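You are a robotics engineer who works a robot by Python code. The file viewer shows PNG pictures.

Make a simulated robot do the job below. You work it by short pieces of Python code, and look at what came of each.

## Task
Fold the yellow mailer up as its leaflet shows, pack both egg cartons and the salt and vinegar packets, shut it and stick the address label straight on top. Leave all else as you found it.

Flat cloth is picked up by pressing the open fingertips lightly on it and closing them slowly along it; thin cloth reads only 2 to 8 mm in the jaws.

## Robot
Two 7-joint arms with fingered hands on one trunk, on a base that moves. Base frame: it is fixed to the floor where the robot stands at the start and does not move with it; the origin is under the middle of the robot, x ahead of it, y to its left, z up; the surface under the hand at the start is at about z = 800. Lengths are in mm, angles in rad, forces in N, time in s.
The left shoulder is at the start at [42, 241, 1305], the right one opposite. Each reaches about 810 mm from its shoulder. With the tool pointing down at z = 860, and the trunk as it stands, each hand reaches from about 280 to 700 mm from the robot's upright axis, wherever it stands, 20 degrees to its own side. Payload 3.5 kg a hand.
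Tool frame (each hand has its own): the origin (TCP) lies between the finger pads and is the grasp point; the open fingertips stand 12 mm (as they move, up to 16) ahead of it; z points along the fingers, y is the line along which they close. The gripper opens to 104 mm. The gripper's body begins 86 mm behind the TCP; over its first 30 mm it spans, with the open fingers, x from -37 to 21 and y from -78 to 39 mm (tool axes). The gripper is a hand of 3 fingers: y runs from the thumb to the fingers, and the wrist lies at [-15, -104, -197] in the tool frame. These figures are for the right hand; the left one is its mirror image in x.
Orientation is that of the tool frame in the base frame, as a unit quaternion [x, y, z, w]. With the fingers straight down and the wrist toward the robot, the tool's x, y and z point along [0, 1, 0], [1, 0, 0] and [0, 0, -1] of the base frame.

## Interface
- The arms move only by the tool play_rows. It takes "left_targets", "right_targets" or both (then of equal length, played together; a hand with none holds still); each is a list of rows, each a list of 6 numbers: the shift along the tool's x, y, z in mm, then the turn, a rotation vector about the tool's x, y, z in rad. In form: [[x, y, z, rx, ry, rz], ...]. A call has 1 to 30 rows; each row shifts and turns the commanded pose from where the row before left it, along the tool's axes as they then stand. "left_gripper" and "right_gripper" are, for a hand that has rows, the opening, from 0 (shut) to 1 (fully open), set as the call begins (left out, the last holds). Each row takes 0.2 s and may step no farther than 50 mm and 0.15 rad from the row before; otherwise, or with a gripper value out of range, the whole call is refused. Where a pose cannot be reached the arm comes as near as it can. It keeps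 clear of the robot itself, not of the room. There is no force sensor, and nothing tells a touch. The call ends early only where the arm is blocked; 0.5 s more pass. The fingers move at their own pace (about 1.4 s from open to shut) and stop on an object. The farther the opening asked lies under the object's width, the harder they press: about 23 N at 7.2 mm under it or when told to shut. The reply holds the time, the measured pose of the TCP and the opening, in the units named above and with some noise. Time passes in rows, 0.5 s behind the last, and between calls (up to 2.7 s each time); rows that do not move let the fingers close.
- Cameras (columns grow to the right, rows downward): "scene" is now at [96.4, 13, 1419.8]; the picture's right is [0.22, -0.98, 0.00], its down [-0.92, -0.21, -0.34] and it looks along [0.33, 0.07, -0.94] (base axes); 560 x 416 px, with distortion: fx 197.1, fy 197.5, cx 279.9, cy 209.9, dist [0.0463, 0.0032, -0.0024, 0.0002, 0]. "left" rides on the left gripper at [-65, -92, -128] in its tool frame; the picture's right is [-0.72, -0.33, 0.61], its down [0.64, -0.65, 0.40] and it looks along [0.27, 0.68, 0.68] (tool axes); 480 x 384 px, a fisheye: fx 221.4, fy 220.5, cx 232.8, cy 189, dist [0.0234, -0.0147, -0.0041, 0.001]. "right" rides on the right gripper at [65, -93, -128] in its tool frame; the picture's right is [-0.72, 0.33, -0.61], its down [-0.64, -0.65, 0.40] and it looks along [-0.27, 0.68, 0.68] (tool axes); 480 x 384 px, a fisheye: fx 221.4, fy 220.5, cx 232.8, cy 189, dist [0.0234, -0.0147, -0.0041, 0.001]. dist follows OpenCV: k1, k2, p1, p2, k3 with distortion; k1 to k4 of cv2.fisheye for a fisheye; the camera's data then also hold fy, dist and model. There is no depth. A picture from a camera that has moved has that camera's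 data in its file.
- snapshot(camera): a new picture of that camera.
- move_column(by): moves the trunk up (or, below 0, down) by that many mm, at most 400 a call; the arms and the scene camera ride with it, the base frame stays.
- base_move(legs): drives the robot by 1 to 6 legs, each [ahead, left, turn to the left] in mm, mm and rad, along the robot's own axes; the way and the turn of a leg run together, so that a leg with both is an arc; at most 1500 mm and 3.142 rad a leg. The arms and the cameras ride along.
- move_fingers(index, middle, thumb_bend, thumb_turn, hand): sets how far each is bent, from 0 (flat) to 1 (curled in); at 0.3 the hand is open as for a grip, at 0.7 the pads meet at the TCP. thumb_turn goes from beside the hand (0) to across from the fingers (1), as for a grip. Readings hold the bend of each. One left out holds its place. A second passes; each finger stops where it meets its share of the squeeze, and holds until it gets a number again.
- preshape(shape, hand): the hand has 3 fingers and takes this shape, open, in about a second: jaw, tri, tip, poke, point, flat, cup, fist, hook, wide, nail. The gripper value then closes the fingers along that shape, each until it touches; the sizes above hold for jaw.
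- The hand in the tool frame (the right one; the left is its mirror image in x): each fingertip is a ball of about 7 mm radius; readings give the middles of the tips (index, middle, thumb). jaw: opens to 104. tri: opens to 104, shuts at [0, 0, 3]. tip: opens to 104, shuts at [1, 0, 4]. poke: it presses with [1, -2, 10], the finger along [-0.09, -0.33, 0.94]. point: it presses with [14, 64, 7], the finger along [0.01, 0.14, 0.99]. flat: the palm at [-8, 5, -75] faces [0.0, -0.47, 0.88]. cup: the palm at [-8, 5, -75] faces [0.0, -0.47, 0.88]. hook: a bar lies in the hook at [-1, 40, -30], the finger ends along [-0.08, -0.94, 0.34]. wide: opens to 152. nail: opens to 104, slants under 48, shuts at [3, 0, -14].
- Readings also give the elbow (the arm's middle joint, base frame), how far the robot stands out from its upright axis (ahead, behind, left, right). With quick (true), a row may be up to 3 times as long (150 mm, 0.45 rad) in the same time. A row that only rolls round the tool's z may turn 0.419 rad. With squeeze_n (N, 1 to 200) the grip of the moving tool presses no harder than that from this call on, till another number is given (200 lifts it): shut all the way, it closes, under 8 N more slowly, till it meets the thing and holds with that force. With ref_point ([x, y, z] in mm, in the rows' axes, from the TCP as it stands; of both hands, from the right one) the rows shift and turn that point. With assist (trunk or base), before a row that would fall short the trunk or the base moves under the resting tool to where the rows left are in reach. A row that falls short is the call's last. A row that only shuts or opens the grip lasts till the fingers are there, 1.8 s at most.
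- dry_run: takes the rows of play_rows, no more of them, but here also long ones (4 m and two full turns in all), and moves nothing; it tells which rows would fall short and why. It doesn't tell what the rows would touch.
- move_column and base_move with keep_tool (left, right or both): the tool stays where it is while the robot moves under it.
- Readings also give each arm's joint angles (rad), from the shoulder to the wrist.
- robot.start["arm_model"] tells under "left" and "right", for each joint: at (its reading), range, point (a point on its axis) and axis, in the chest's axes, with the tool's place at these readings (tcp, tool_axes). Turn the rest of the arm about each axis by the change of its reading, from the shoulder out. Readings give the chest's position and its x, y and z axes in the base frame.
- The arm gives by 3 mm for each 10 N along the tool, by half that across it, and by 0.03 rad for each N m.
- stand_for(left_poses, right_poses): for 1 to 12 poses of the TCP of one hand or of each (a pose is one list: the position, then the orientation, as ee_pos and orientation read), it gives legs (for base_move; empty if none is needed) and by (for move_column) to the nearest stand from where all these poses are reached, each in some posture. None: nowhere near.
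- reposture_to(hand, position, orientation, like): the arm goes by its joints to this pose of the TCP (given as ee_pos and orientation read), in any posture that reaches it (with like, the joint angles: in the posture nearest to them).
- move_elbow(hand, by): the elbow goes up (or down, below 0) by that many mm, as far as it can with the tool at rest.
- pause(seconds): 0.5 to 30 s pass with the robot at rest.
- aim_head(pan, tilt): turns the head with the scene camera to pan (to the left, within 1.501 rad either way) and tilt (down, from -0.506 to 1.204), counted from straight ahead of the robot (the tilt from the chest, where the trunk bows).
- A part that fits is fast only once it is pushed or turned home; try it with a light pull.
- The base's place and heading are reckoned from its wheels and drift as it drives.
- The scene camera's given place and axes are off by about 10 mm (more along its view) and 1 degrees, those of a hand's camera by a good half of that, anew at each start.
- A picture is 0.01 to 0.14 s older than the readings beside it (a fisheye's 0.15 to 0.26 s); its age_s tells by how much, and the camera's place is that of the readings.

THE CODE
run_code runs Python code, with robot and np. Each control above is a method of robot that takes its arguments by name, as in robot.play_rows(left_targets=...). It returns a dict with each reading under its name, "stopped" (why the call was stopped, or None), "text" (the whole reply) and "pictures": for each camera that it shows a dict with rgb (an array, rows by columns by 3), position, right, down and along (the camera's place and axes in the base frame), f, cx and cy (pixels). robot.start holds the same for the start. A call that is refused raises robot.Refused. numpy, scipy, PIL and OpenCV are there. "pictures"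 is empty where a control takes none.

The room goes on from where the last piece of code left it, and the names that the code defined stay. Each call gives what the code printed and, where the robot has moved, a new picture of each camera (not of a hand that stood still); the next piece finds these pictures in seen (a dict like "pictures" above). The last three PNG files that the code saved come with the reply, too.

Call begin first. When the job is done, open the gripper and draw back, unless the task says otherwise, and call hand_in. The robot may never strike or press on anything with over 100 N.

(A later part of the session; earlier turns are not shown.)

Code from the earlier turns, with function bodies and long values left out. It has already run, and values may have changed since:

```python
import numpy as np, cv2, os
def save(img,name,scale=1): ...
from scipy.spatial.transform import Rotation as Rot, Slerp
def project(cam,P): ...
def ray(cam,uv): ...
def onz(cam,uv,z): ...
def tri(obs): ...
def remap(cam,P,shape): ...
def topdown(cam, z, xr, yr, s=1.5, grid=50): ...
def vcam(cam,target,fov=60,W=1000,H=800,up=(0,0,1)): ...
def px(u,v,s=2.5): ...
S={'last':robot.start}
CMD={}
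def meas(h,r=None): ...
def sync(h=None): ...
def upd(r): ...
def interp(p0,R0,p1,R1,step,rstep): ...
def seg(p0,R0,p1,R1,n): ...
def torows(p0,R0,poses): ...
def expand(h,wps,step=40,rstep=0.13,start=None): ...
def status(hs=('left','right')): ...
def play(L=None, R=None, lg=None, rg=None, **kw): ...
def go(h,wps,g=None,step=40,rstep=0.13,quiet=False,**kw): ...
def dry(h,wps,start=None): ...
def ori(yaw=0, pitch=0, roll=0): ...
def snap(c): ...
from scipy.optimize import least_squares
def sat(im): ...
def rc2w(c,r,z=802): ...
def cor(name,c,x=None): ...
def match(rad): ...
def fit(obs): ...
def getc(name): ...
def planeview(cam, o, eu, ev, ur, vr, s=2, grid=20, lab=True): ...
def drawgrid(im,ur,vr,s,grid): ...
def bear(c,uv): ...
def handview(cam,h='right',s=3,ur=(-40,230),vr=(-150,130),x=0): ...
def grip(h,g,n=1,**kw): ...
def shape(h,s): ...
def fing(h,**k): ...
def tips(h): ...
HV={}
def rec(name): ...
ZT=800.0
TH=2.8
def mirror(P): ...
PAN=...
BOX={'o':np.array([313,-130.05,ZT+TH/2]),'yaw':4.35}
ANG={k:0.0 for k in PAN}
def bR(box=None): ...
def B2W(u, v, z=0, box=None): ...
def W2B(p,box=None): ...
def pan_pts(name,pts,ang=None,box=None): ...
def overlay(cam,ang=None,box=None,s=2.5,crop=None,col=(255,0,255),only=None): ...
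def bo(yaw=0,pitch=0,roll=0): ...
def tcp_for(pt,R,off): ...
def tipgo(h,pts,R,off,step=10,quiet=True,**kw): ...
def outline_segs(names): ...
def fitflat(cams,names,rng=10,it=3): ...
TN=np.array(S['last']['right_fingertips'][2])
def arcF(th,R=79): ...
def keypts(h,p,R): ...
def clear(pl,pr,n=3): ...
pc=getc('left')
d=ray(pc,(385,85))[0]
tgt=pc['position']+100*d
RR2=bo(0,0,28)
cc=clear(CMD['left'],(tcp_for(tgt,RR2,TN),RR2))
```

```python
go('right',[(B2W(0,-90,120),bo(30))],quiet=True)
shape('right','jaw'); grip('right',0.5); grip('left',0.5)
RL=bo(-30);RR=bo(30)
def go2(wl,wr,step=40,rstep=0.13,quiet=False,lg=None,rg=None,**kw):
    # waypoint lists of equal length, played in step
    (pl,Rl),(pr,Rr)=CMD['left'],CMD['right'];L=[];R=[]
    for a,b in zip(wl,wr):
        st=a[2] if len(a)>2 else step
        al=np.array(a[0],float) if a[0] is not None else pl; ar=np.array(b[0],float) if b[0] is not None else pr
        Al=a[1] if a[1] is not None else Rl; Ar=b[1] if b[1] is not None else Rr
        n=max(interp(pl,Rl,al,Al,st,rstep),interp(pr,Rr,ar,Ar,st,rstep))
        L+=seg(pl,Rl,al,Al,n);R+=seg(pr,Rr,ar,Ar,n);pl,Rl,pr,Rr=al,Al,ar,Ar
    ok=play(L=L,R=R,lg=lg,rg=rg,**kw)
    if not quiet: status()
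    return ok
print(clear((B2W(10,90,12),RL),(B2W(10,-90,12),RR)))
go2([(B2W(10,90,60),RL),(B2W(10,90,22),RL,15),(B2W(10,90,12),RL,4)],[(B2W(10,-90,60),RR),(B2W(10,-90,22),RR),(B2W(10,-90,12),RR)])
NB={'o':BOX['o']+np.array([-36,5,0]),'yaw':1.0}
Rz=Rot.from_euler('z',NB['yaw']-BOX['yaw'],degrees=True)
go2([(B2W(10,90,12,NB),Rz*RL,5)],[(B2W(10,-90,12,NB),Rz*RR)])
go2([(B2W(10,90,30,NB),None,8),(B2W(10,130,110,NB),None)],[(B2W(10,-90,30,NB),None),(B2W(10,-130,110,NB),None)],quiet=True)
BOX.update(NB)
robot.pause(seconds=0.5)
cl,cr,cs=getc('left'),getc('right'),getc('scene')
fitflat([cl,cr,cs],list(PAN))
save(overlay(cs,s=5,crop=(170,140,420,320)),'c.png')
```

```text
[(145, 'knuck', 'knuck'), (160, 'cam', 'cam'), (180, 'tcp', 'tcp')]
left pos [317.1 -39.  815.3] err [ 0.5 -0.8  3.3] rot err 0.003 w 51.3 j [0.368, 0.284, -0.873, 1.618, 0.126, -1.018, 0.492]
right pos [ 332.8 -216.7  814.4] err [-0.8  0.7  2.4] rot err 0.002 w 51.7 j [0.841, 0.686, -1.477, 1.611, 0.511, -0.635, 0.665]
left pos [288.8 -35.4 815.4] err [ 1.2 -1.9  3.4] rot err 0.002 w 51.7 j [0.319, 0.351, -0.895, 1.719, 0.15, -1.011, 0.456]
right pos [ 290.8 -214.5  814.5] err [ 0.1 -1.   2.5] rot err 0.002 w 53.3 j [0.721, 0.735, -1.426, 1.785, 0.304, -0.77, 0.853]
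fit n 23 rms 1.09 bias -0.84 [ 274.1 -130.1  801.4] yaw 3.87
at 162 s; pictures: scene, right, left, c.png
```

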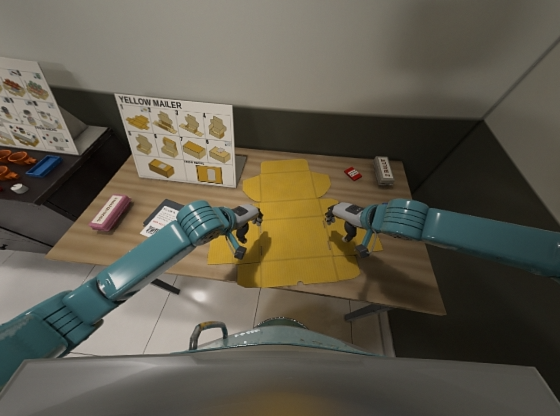

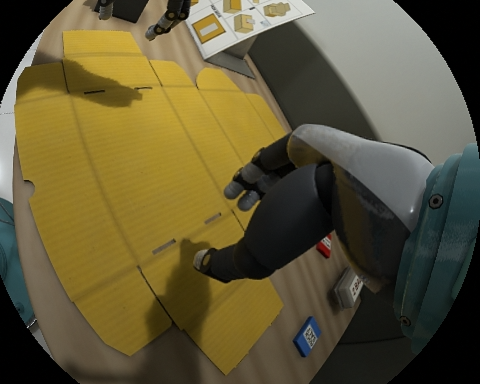

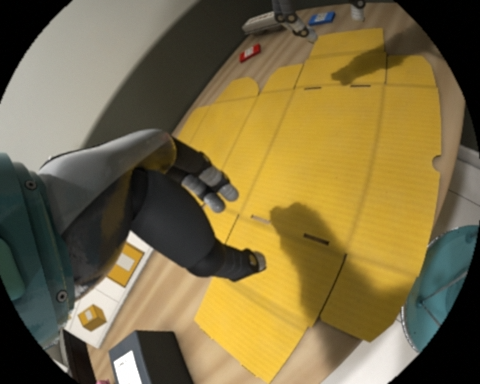

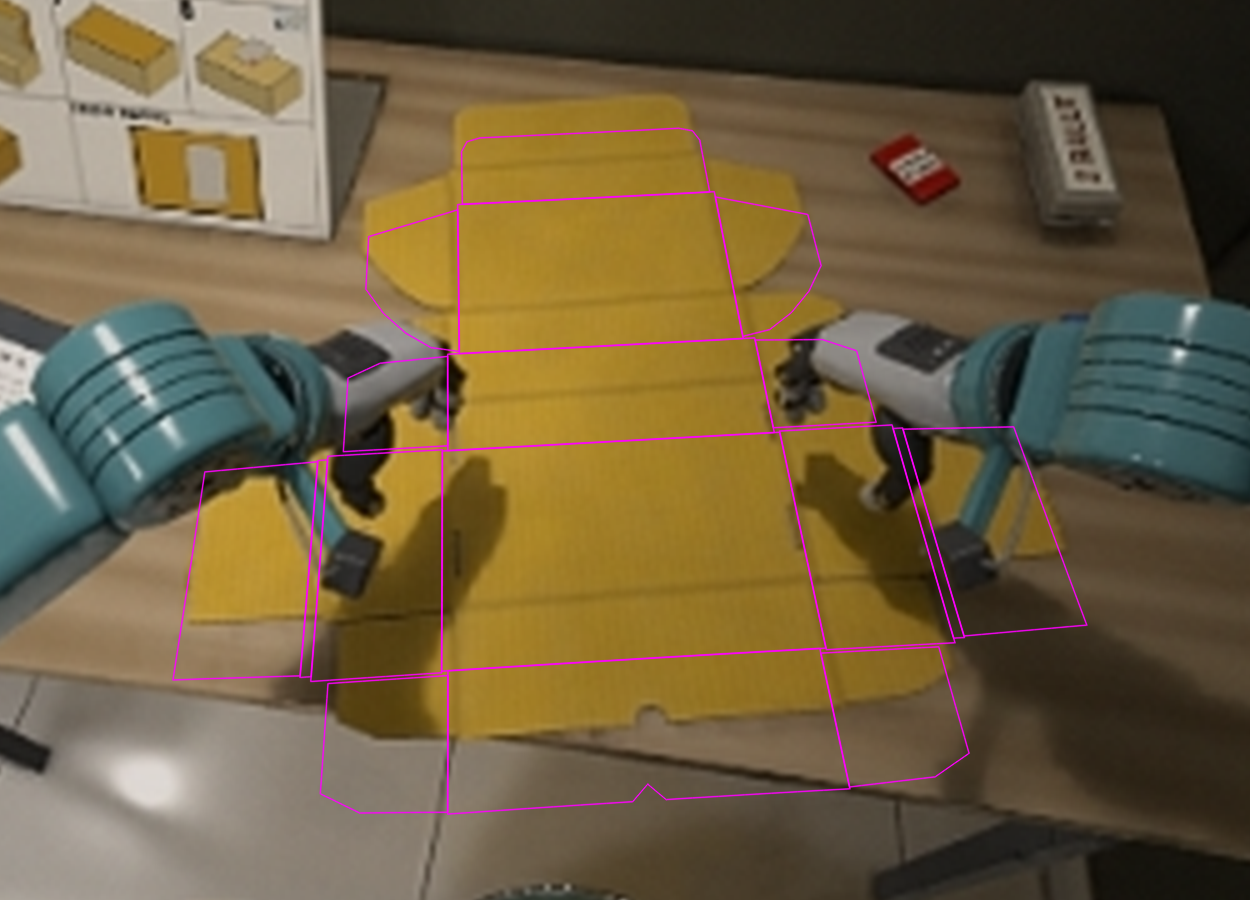

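```python
BOX.update({'o':np.array([317.,-128.7,801.4]),'yaw':5.4})
fitflat([cl,cr,cs],list(PAN))
shape('left','nail');shape('right','nail')
play(L=[CMD['left']]*5,R=[CMD['right']]*5,lg=0.45,rg=0.45)
IL=np.array(S['last']['left_fingertips'][0]);IR=np.array(S['last']['right_fingertips'][0]);print(IL,IR)
RL=bo(0,-8);RR=bo(0,-8)
def tl(p,box=None): return tcp_for(B2W(*p,box),RL,IL)
def tr(p,box=None): return tcp_for(B2W(*p,box),RR,IR)
go2([(tl((95,235,110)),RL),(tl((95,235,25)),RL,25),(tl((95,235,8)),RL,4)],[(tr((95,-235,110)),RR),(tr((95,-235,25)),RR),(tr((95,-235,8)),RR)])
print([W2B(t) for t in tips('left')],[W2B(t) for t in tips('right')])
NB={'o':BOX['o']+np.array([-36,5,0]),'yaw':1.0}
Rz=Rot.from_euler('z',NB['yaw']-BOX['yaw'],degrees=True)
RL=Rz*RL;RR=Rz*RR
go2([(tl((81,235,8),NB),RL,5)],[(tr((81,-235,8),NB),RR)])
go2([(tl((90,235,8),NB),RL,5),(tl((92,235,40),NB),RL,15),(tl((50,170,130),NB),RL)],[(tr((90,-235,8),NB),RR),(tr((92,-235,40),NB),RR),(tr((50,-170,130),NB),RR)],quiet=True)
BOX.update(NB)
robot.pause(seconds=0.5)
cl,cr,cs=getc('left'),getc('right'),getc('scene')
fitflat([cl,cr,cs],list(PAN))
save(overlay(cs,s=5,crop=(170,140,420,320)),'c.png')
```

```text
fit n 318 rms 0.70 bias -0.07 [ 316.3 -129.6  801.4] yaw 5.22
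[ -0.7  30.2 -14.2] [  1.3  29.7 -13.7]
left pos [358.3 109.5 797.4] err [ 0.6 -1.3 -0.7] rot err 0.003 w 47.5 j [0.389, 0.401, -0.668, 1.504, 0.176, -1.145, 0.747]
right pos [ 402.1 -359.9  799.7] err [ 0.9 -0.8  1.1] rot err 0.004 w 46.4 j [0.871, 0.712, -1.344, 1.272, 0.733, -0.721, 0.73]
[array([ 95.4, 233.6,   7.3]), array([ 66.3, 243.4,  43.8]), array([ 33.5, 233.2,  15.9])] [array([  95.8, -235.9,    9.1]), array([  66.6, -246.5,   46.7]), array([  35.6, -236.6,   18.8])]
left pos [326.  111.  797.1] err [ 0.7 -0.9 -1. ] rot err 0.006 w 47.4 j [0.304, 0.471, -0.677, 1.637, 0.19, -1.138, 0.721]
right pos [ 334.1 -359.7  800. ] err [0.  0.3 1.4] rot err 0.006 w 46.7 j [0.733, 0.864, -1.319, 1.599, 0.483, -0.827, 1.047]
fit n 341 rms 0.78 bias -0.89 [ 280.9 -125.   801.4] yaw 1.26
at 175 s; pictures: scene, right, left, c.png
```

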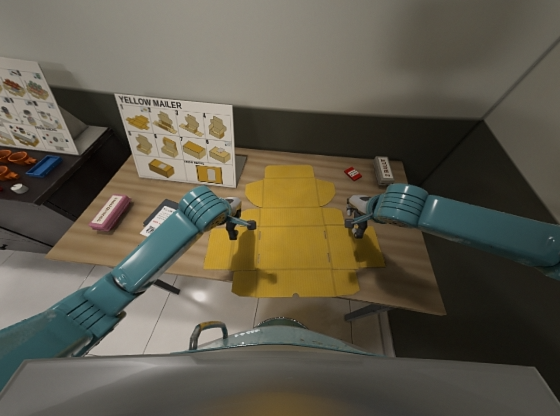

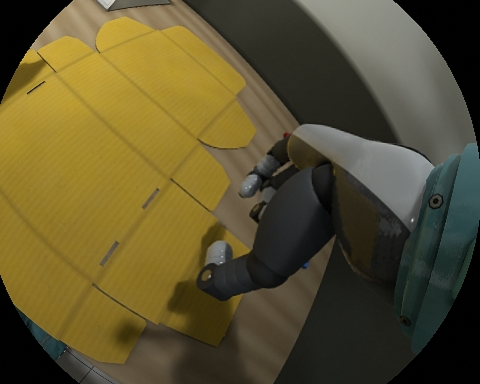

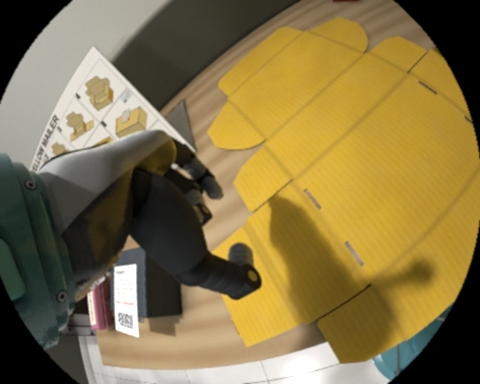

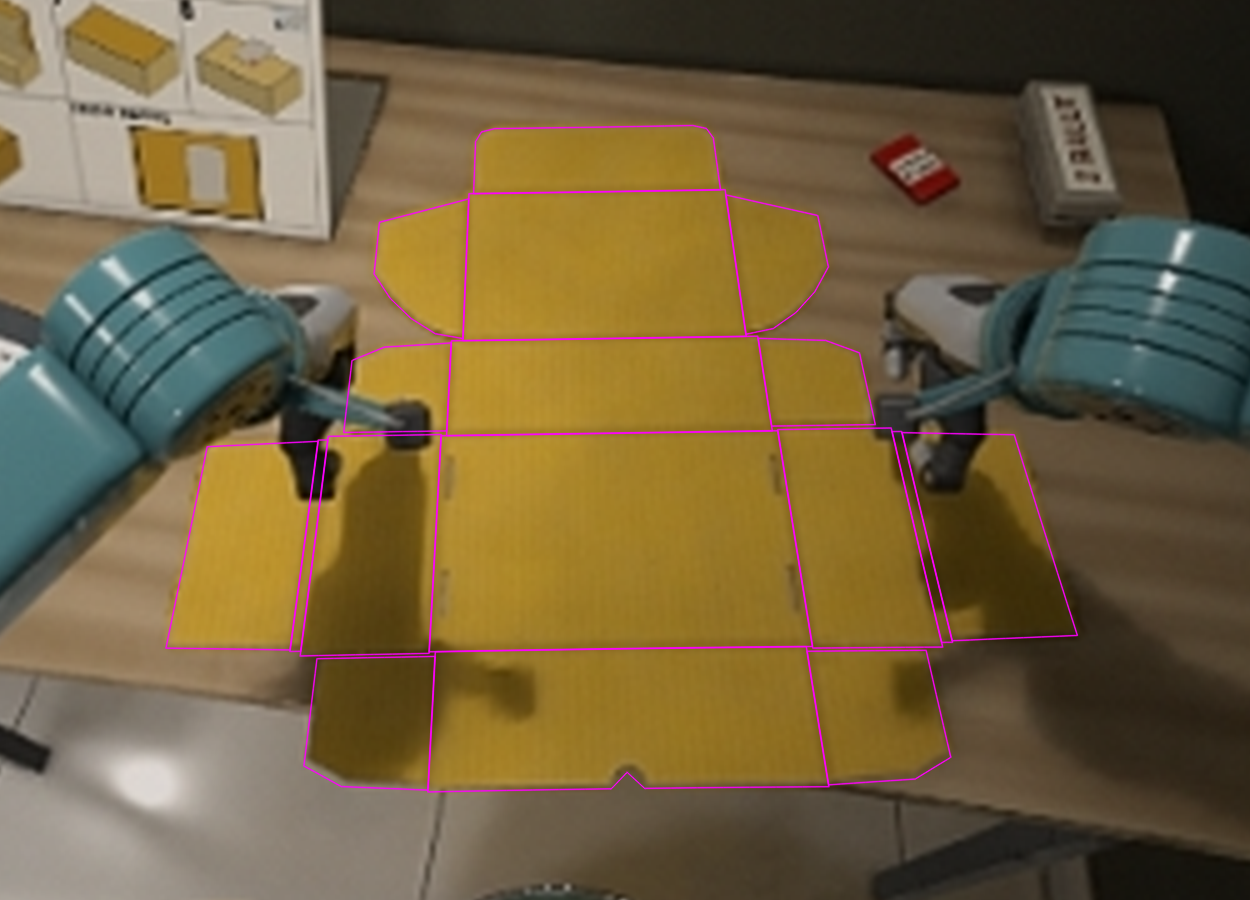

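```python
def settle(t=0.5): return upd(robot.pause(seconds=t))
shape('right','jaw'); grip('right',0.7)
fing('left',index=1.0,middle=1.0); settle(1.0)
print(S['last']['left_fingertips'],S['last']['left_bend'])
TL=np.array(S['last']['left_fingertips'][2])
RR=bo(55); RL=bo(-10)
V0=55
def arcF(th,r=75,v=None):
    t=np.radians(th); return (-79-r*np.cos(t)-8.6*np.sin(t),V0 if v is None else v,1.4+r*np.sin(t)-8.6*np.cos(t))
wps=[(-185,V0,60),(-185,V0,-14),(-155,V0,-14),arcF(45),arcF(100,72)]
print(dry('left',[(tcp_for(B2W(*p),RL,TL),RL) for p in wps]))
print(clear((tcp_for(B2W(*arcF(110,72)),RL,TL),RL),(B2W(20,-50,12),RR)))
go('right',[(B2W(20,-50,60),RR),(B2W(20,-50,22),RR,15),(B2W(20,-50,12),RR,4)])
```

```text
[[-5.0, -10.0, -52.0], [10.4, -6.8, -57.1], [-1.2, -32.3, -14.2]] [0.97, 1.0, 0.39, 1.0]
left hand would fall short: row 1, 2 (row 1: the arm would meet the robot's body; short by 46.0 mm and 0.052 rad; another posture of the arm reaches the last pose; with assist the robot looks for a place from which the rows are in reach)
left fingertips at the last pose, as now bent (base frame): [[226.0, -79.0, 912.0], [232.0, -65.0, 917.0], [205.0, -72.0, 874.0]]
[(88, 'knuck', 'knuck'), (107, 'tcp', 'knuck'), (113, 'cam', 'cam')]
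right pos [ 302.9 -175.2  814.7] err [ 0.9 -0.7  2.7] rot err 0.002 w 72.8 j [0.913, 0.639, -1.581, 1.599, 0.815, -0.532, 0.201]
at 183 s; pictures: scene, right, left
```

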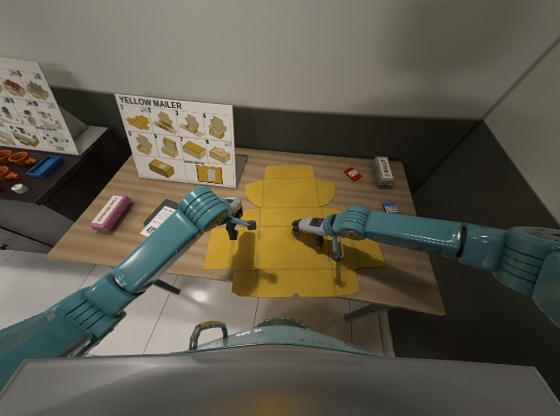

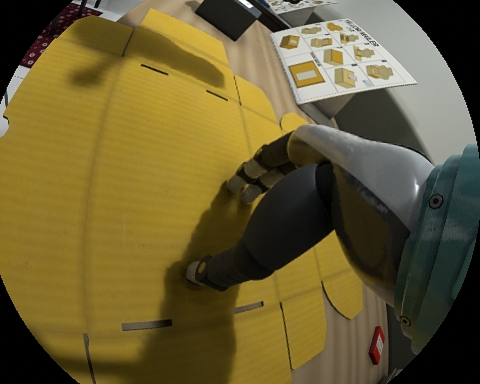

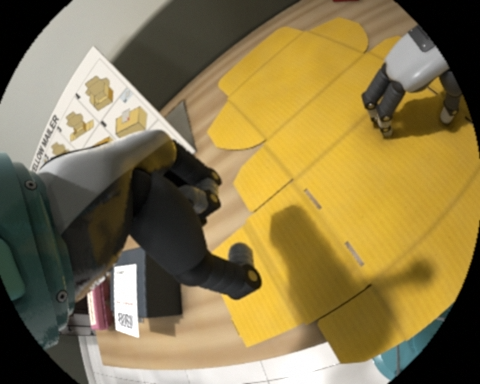

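```python
def short(t):
    return 'ok' if t.startswith('every row') else t.split('\n')[0][:170]
for V0 in (70,100):
  for yw,pt in [(-30,12),(-45,12),(-60,12),(-45,20)]:
    R_=bo(yw,pt)
    wps=[(-178,V0,60),(-178,V0,-12),(-155,V0,-12),arcF(45),arcF(105,72)]
    print(V0,yw,pt,short(dry('left',[(tcp_for(B2W(*p),R_,TL),R_) for p in wps])),clear((tcp_for(B2W(*arcF(105,72)),R_,TL),R_),CMD['right'],1))
```

```text
70 -30 12 left hand would fall short: row 1 (row 1: the arm would meet the robot's body; short by 22.0 mm and 0.07 rad; another posture of the arm reaches the last pose; with assis [(109, 'knuck', 'knuck')]
70 -45 12 ok [(108, 'knuck', 'knuck')]
70 -60 12 ok [(112, 'knuck', 'knuck')]
70 -45 20 ok [(109, 'tcp', 'knuck')]
100 -30 12 ok [(130, 'knuck', 'knuck')]
100 -45 12 ok [(126, 'knuck', 'knuck')]
100 -60 12 ok [(127, 'knuck', 'knuck')]
100 -45 20 ok [(130, 'tcp', 'knuck')]
at 183 s; pictures: scene
```

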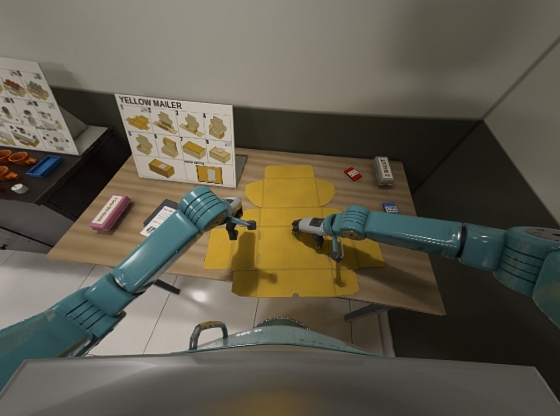

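```python
V0=80; RL=bo(-42,12)
tipgo('left',[(-100,130,110),(-180,V0,50)],RL,TL,step=35)
tipgo('left',[(-180,V0,-14),(-157,V0,-14)],RL,TL,step=12)
print(W2B(tips('left')[2]))
ims=[overlay(getc('left'),s=2)]
tipgo('left',[arcF(t,78-t/10) for t in range(0,41,5)],RL,TL)
settle()
ANG['F']=40
ims.append(overlay(getc('left'),s=2))
save(np.hstack(ims),'a.png')
save(overlay(getc('right')),'b.png')
status()
```

```text
[-156.5   81.3  -13.9]
left pos [163.4 -67.7 834.5] err [-1.6  2.1 -0.7] rot err 0.008 w 36.3 j [0.031, 0.513, -1.037, 2.051, -0.187, -0.806, 0.557]
right pos [ 304.3 -173.2  818.1] err [2.3 1.3 6.1] rot err 0.001 w 69.4 j [0.939, 0.639, -1.604, 1.607, 0.822, -0.536, 0.22]
at 191 s; pictures: scene, right, left, a.png, b.png
```

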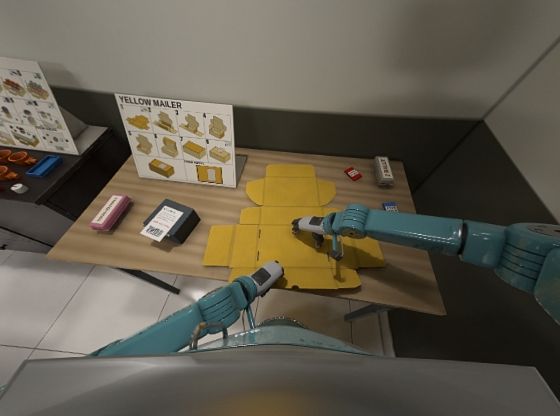

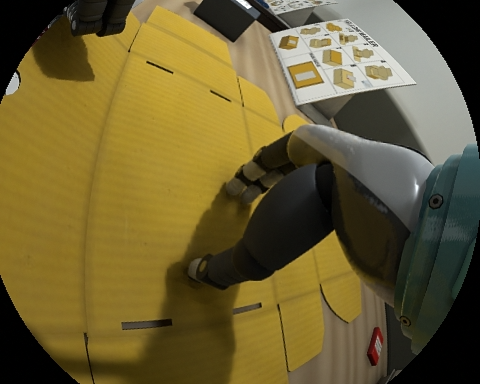

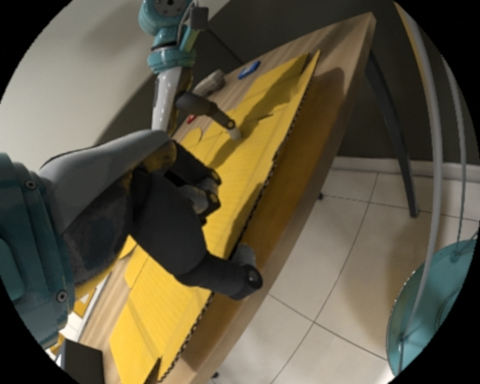

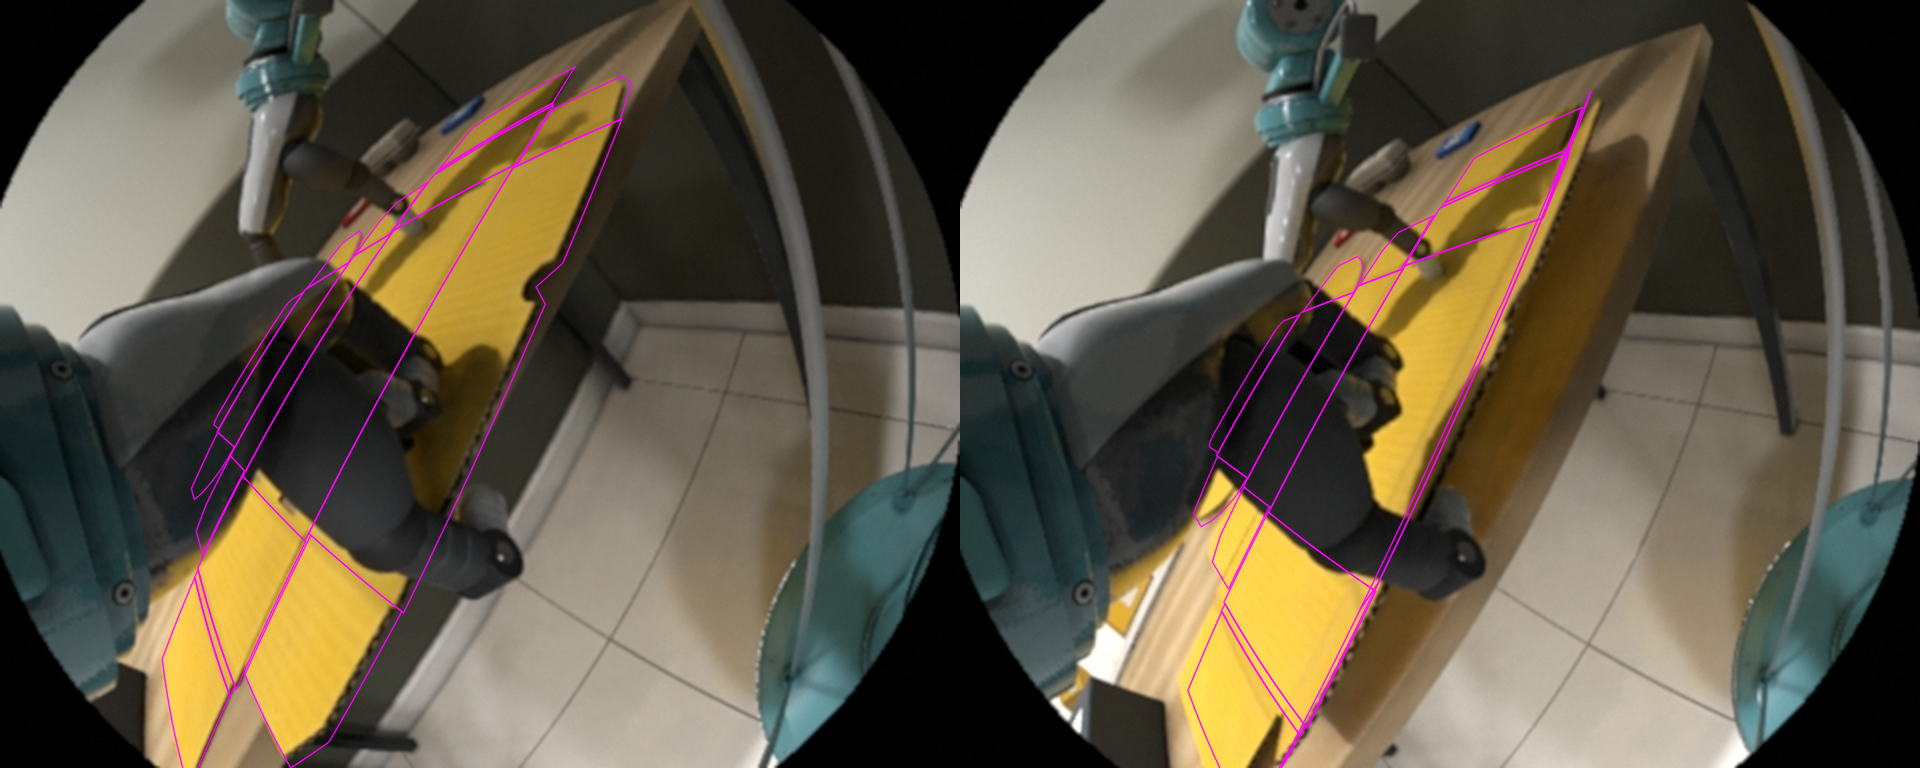

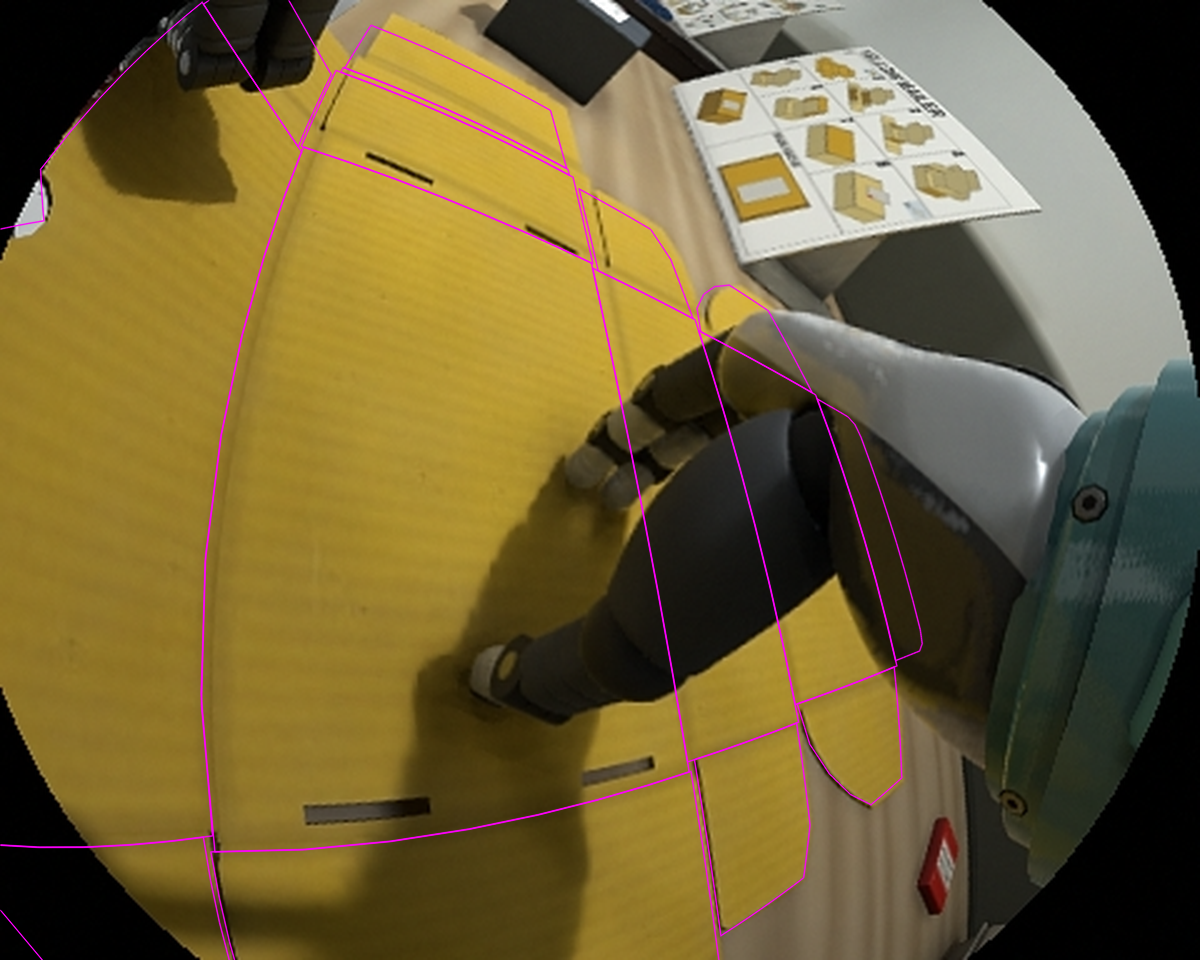

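```python
tipgo('left',[arcF(30,76),arcF(20,78),arcF(8,80),(-180,V0,5)],RL,TL,step=8)
tipgo('left',[(-182,V0,50),(-150,160,120)],RL,TL,step=30)
go('right',[(B2W(20,-50,30),RR,8),(B2W(-20,-150,100),bo(45))],quiet=True)
settle()
cl,cr,cs=getc('left'),getc('right'),getc('scene')
ANG['F']=0
fitflat([cl,cr,cs],[k for k in PAN if 'F' not in k])
ANG['F']=20
save(overlay(cl),'a.png');save(overlay(cr),'b.png');save(overlay(cs,s=5,crop=(170,140,420,320)),'c.png')
```

```text
fit n 198 rms 0.61 bias 0.73 [ 282.6 -126.3  801.4] yaw 1.15
at 198 s; pictures: scene, right, left, a.png, b.png, c.png
```

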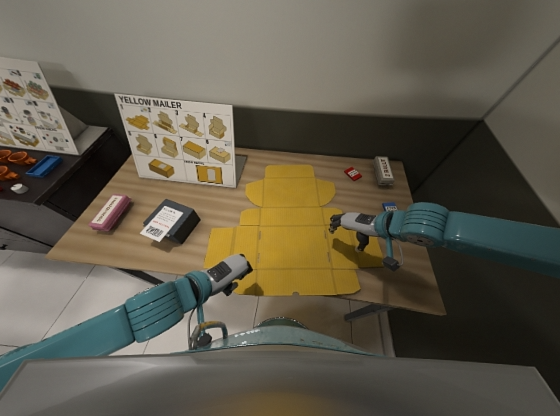

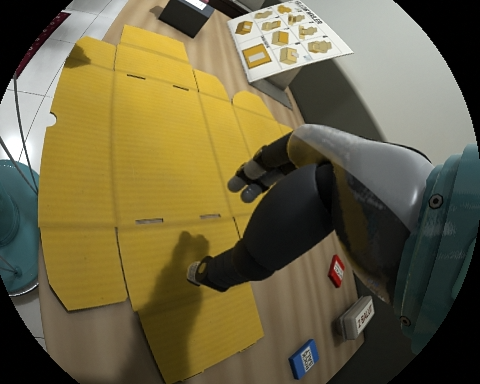

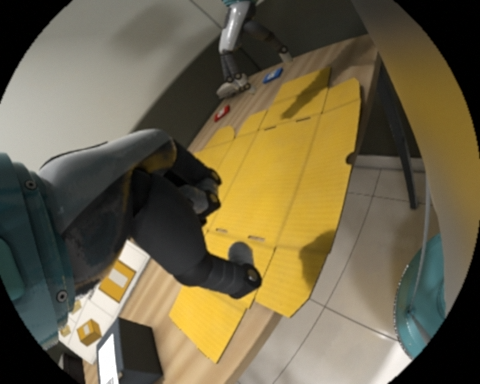

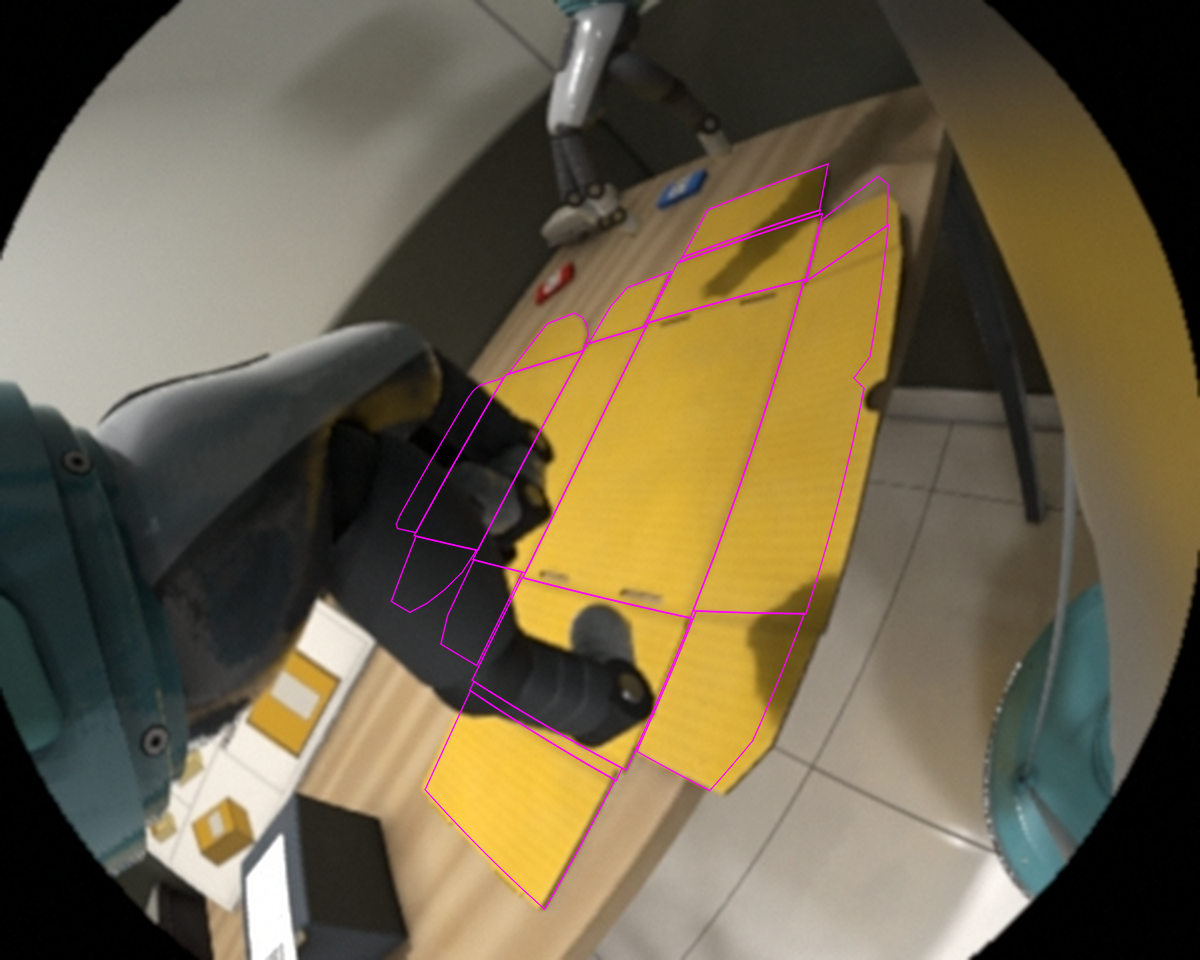

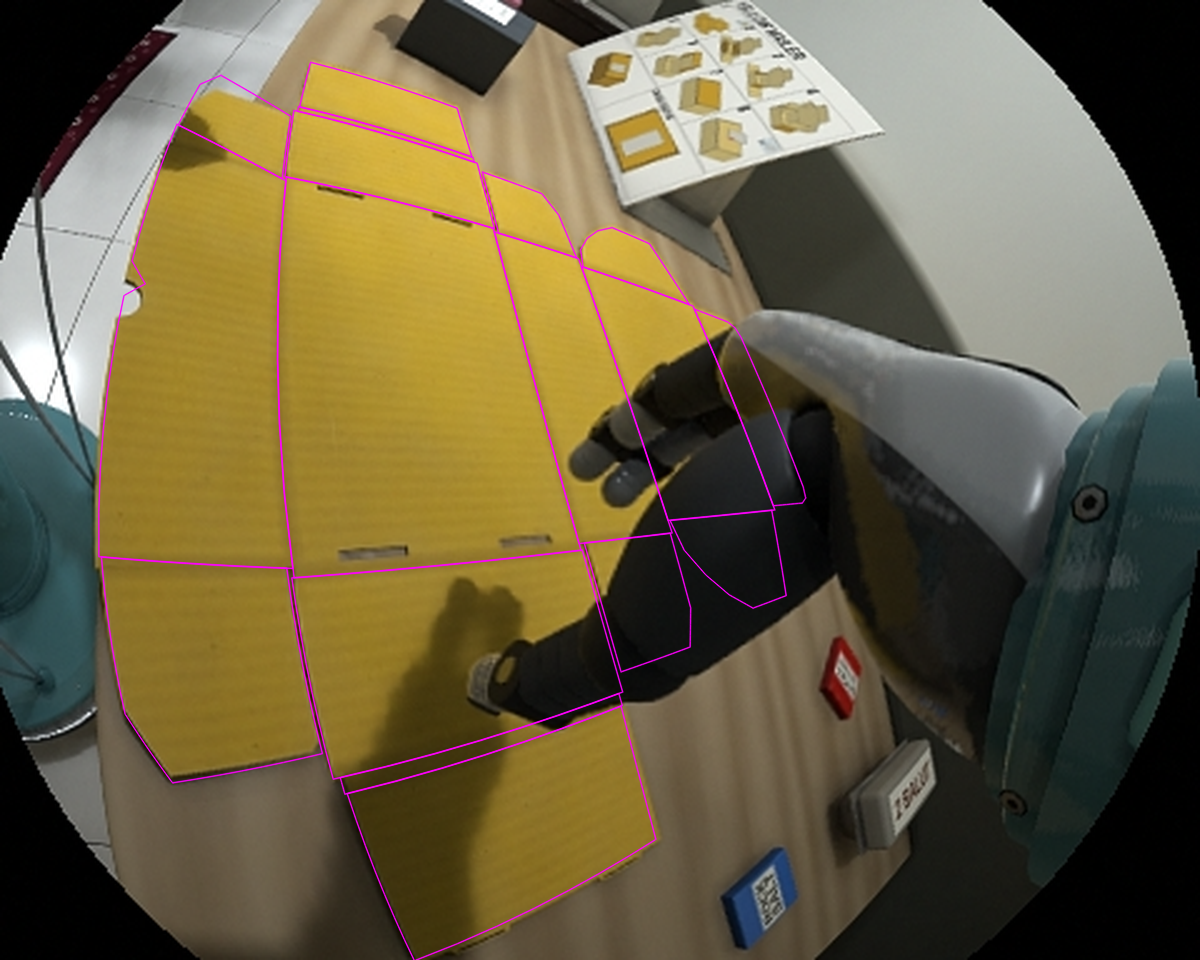

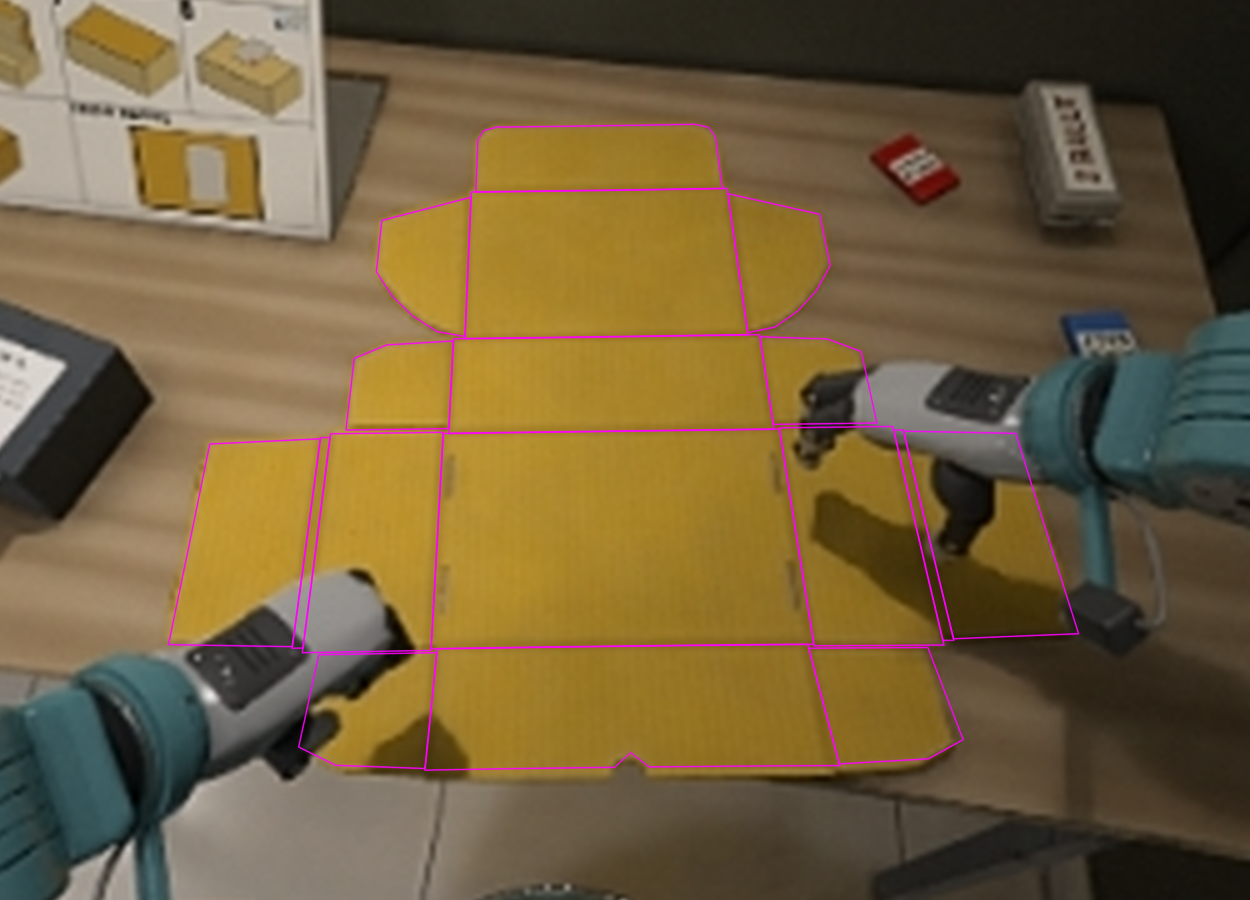

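```python
def fitobs(obs,free,s=2.5,commit=True):
    def setp(x):
        ang=dict(ANG);box={'o':BOX['o'].copy(),'yaw':BOX['yaw']}
        for k,v in zip(free,x):
            if k=='x':box['o'][0]=v
            elif k=='y':box['o'][1]=v
            elif k=='z':box['o'][2]=v
            elif k=='yaw':box['yaw']=v
            else: ang[k]=v
        return ang,box
    def res(x):
        ang,box=setp(x)
        return np.concatenate([project(o[0],pan_pts(o[1],[o[2]],ang,box))[0]-np.array(px(*o[3],o[4] if len(o)>4 else s)) for o in obs])
    x0=[{'x':BOX['o'][0],'y':BOX['o'][1],'z':BOX['o'][2],'yaw':BOX['yaw']}.get(k,ANG.get(k)) for k in free]
    r=least_squares(res,x0,loss='soft_l1')
    print(dict(zip(free,np.round(r.x,1).tolist())),'res',np.linalg.norm(r.fun.reshape(-1,2),axis=1))
    if commit:
        ang,box=setp(r.x);ANG.update(ang);BOX.update(box)
fitobs([(cl,'F',(-162,120),(824,630)),(cl,'F',(-162,-120),(900,243)),(cr,'F',(-162,10),(128,282))],['F'])
RR=bo(80)
print(clear((tcp_for(B2W(*arcF(122,72)),RL,TL),RL),(B2W(-12,-45,12),RR)))
print(short(dry('right',[(B2W(-12,-45,12),RR)])))
```

```text
{'F': 9.8} res [1.8 1.2 2. ]
[(78, 'knuck', 'knuck'), (78, 'tcp', 'knuck'), (114, 'tcp', 'tcp')]
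ok
at 198 s; pictures: scene
```

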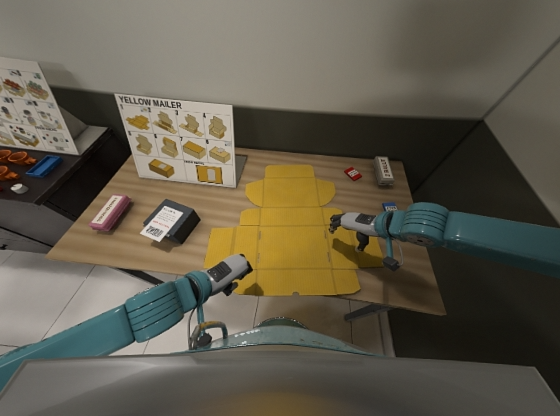

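```python
def dryposes(h,ps):
    return short(robot.dry_run(**{h+'_targets':torows(*CMD[h],ps)})['text'])
def Fpose(th,v=40,yaw=-48):
    pt=np.interp(th,[25,110],[12,58]); r=np.interp(th,[10,45],[77,70])
    R_=bo(yaw,pt); return (tcp_for(B2W(*arcF(th,r,v)),R_,TL),R_)
R_=bo(-48,12)
pre=[(tcp_for(B2W(-180,55,50),R_,TL),R_),(tcp_for(B2W(-178,52,-6),R_,TL),R_),(tcp_for(B2W(-157,40,-6),R_,TL),R_)]
sw=[Fpose(t) for t in range(5,121,5)]
print(dryposes('left',pre+sw))
RR=bo(90,0,12); HP=B2W(-5,-5,11)
print(dryposes('right',[(HP,RR)]),[clear(Fpose(t),(HP,RR),1) for t in (60,80,100,120)])
```

```text
ok
ok [[(107, 'tcp', 'tcp')], [(90, 'tcp', 'knuck')], [(67, 'tcp', 'knuck')], [(45, 'tcp', 'knuck')]]
at 198 s; pictures: scene
```

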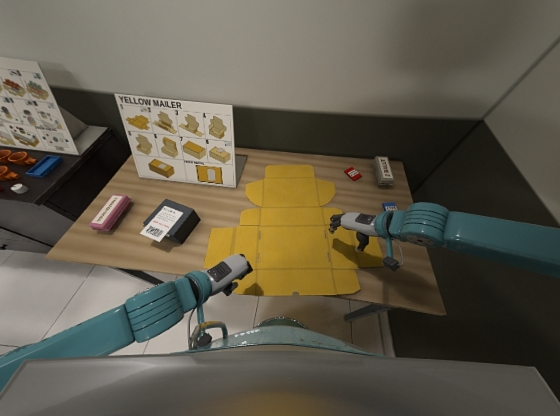

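```python
from scipy.optimize import brentq
def chain(base,tip,L,coup,sign):
    # planar 3-link chain; bends toward 'sign' side
    base=np.array(base,float);tip=np.array(tip,float);d=tip-base;D=np.linalg.norm(d)
    def pts(a):
        an=np.array([0,a,a*(1+coup)]);return np.cumsum(np.stack([np.array(L)*np.cos(an),np.array(L)*np.sin(an)],1),0)
    f=lambda a:np.linalg.norm(pts(a)[-1])-D
    a=0 if f(0)<0 else (2.0 if f(2.0)>0 else brentq(f,0,2.0))
    P=pts(a);ph=np.arctan2(P[-1,1],P[-1,0]);c,s=np.cos(-ph),np.sin(-ph);P=P@np.array([[c,s],[-s,c]])
    e1=d/D;e2=np.cross([sign,0,0],e1);e2/=np.linalg.norm(e2)
    return [base]+[base+e1*p[0]+e2*p[1] for p in P[:2]]+[tip]
def handsph(h,ft=None):
    ft=np.array(S['last'][h+'_fingertips'] if ft is None else ft,float).copy(); sx=1 if h=='right' else -1; ft[:,0]*=sx
    out=[]
    def cap(a,b,r0,r1,name):
        n=max(2,int(np.linalg.norm(np.array(b)-np.array(a))/6)+1)
        for t in np.linspace(0,1,n): out.append((np.array(a)*(1-t)+np.array(b)*t,r0*(1-t)+r1*t,name))
    for nm,b,tp in (('idx',(10,32,-78),ft[0]),('mid',(-16,32,-76),ft[1])):
        J=chain(b,tp,[47,26,17],0.75,1)
        cap(J[0],J[1],10,9,nm+'1');cap(J[1],J[2],9,8,nm+'2');cap(J[2],J[3],7.5,7.2,nm+'3')
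    J=chain((8,-22,-93),ft[2],[47,35,22],3.0 if ft[2][2]<-10 and ft[2][1]<0 and ft[2][1]>-45 else 1.0,-1)
    cap(J[0],J[1],16,11,'th1');cap(J[1],J[2],10,8.5,'th2');cap(J[2],J[3],7.5,7.2,'th3')
    for x in (-16,9): cap((x,30,-84),(x,-38,-118),12,15,'palm'); cap((x,-10,-94),(x,-55,-110),12,15,'palm')
    cap((-8,-62,-140),(-15,-104,-197),32,42,'wrist')
    cap((65,-97,-133),(65,-97,-133),19,19,'cam');cap((60,-100,-140),(10,-80,-160),8,8,'camarm')
    P=np.array([o[0] for o in out]);P[:,0]*=sx
    return P,np.array([o[1] for o in out]),np.array([o[2] for o in out])
def poly_dist(P,name,ang=None,box=None):
    O=pan_pts(name,[(0,0),(1,0),(0,1)],ang,box);eu=O[1]-O[0];ev=O[2]-O[0];n=np.cross(eu,ev)
    q=np.stack([(P-O[0])@eu,(P-O[0])@ev],1);w=(P-O[0])@n
    poly=np.array(PAN[name][2],np.float32)
    d=np.array([max(0,-cv2.pointPolygonTest(poly,(float(a),float(b)),True)) for a,b in q])
    return np.maximum(np.hypot(d,w),0)-TH/2
def check(h,pose,ang=None,box=None,ft=None,other=None,oft=None,thr=12,panels=None):
    P,r,nm=handsph(h,ft);W=pose[0]+pose[1].apply(P);res={}
    for k in (panels or PAN):
        d=poly_dist(W,k,ang,box)-r
        for part in set(nm):
            m=d[nm==part].min()
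            if m<thr: res[part+'-'+k]=round(float(m),1)
    d=W[:,2]-r-ZT
    if d.min()<thr: res[nm[d.argmin()]+'-table']=round(float(d.min()),1)
    if other is not None:
        o='left' if h=='right' else 'right'
        P2,r2,nm2=handsph(o,oft);W2=other[0]+other[1].apply(P2)
        D=np.linalg.norm(W[:,None]-W2[None],axis=2)-r[:,None]-r2[None];i,j=np.unravel_index(D.argmin(),D.shape)
        res['hands '+nm[i]+'/'+nm2[j]]=round(float(D.min()),1)
    return dict(sorted(res.items(),key=lambda kv:kv[1]))
ims=[]
for name in ['jaw.5','jaw0','nail.45','poke','point','flat','wide','fist']:
    c,(p,R),ft,_=HV[name]
    im=planeview(c,p,R.apply([0,0,-1]),R.apply([0,1,0]),(-30,150),(-100,120),2.2,20)
    P,r,nm=handsph('right',ft)
    for q,rr in zip(P,r): cv2.circle(im,(int((120-q[1]-3)*2.2),int((150+q[2])*2.2)),int(rr*2.2),(0,255,0),1)
    ims.append(im)
save(np.vstack([np.hstack(ims[i:i+4]) for i in (0,4)]),'a.png')
for t in (10,40,60,80,100,120):
    print(t,check('left',Fpose(t),{**ANG,'F':t},other=(HP,RR)),check('right',(HP,RR),{**ANG,'F':t},panels=['F']))
```

```text
10 {'th2-table': -0.9, 'th3-F': -0.7, 'th2-F': 0.6, 'hands mid1/idx1': 91.6} {'mid3-table': -2.2}
40 {'th3-F': -0.9, 'th2-F': 3.4, 'hands mid1/palm': 83.0} {'mid3-table': -2.2}
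60 {'th3-F': -0.8, 'th2-F': 10.7, 'hands mid1/palm': 71.5} {'mid3-table': -2.2}
80 {'th3-F': -0.5, 'hands mid1/palm': 57.9} {'mid3-table': -2.2}
100 {'th3-F': -0.1, 'th2-F': 7.7, 'hands mid1/palm': 44.0} {'mid3-table': -2.2}
120 {'th3-F': 0.3, 'th2-F': 0.6, 'hands mid1/palm': 25.2} {'mid3-table': -2.2}
at 198 s; pictures: a.png
```

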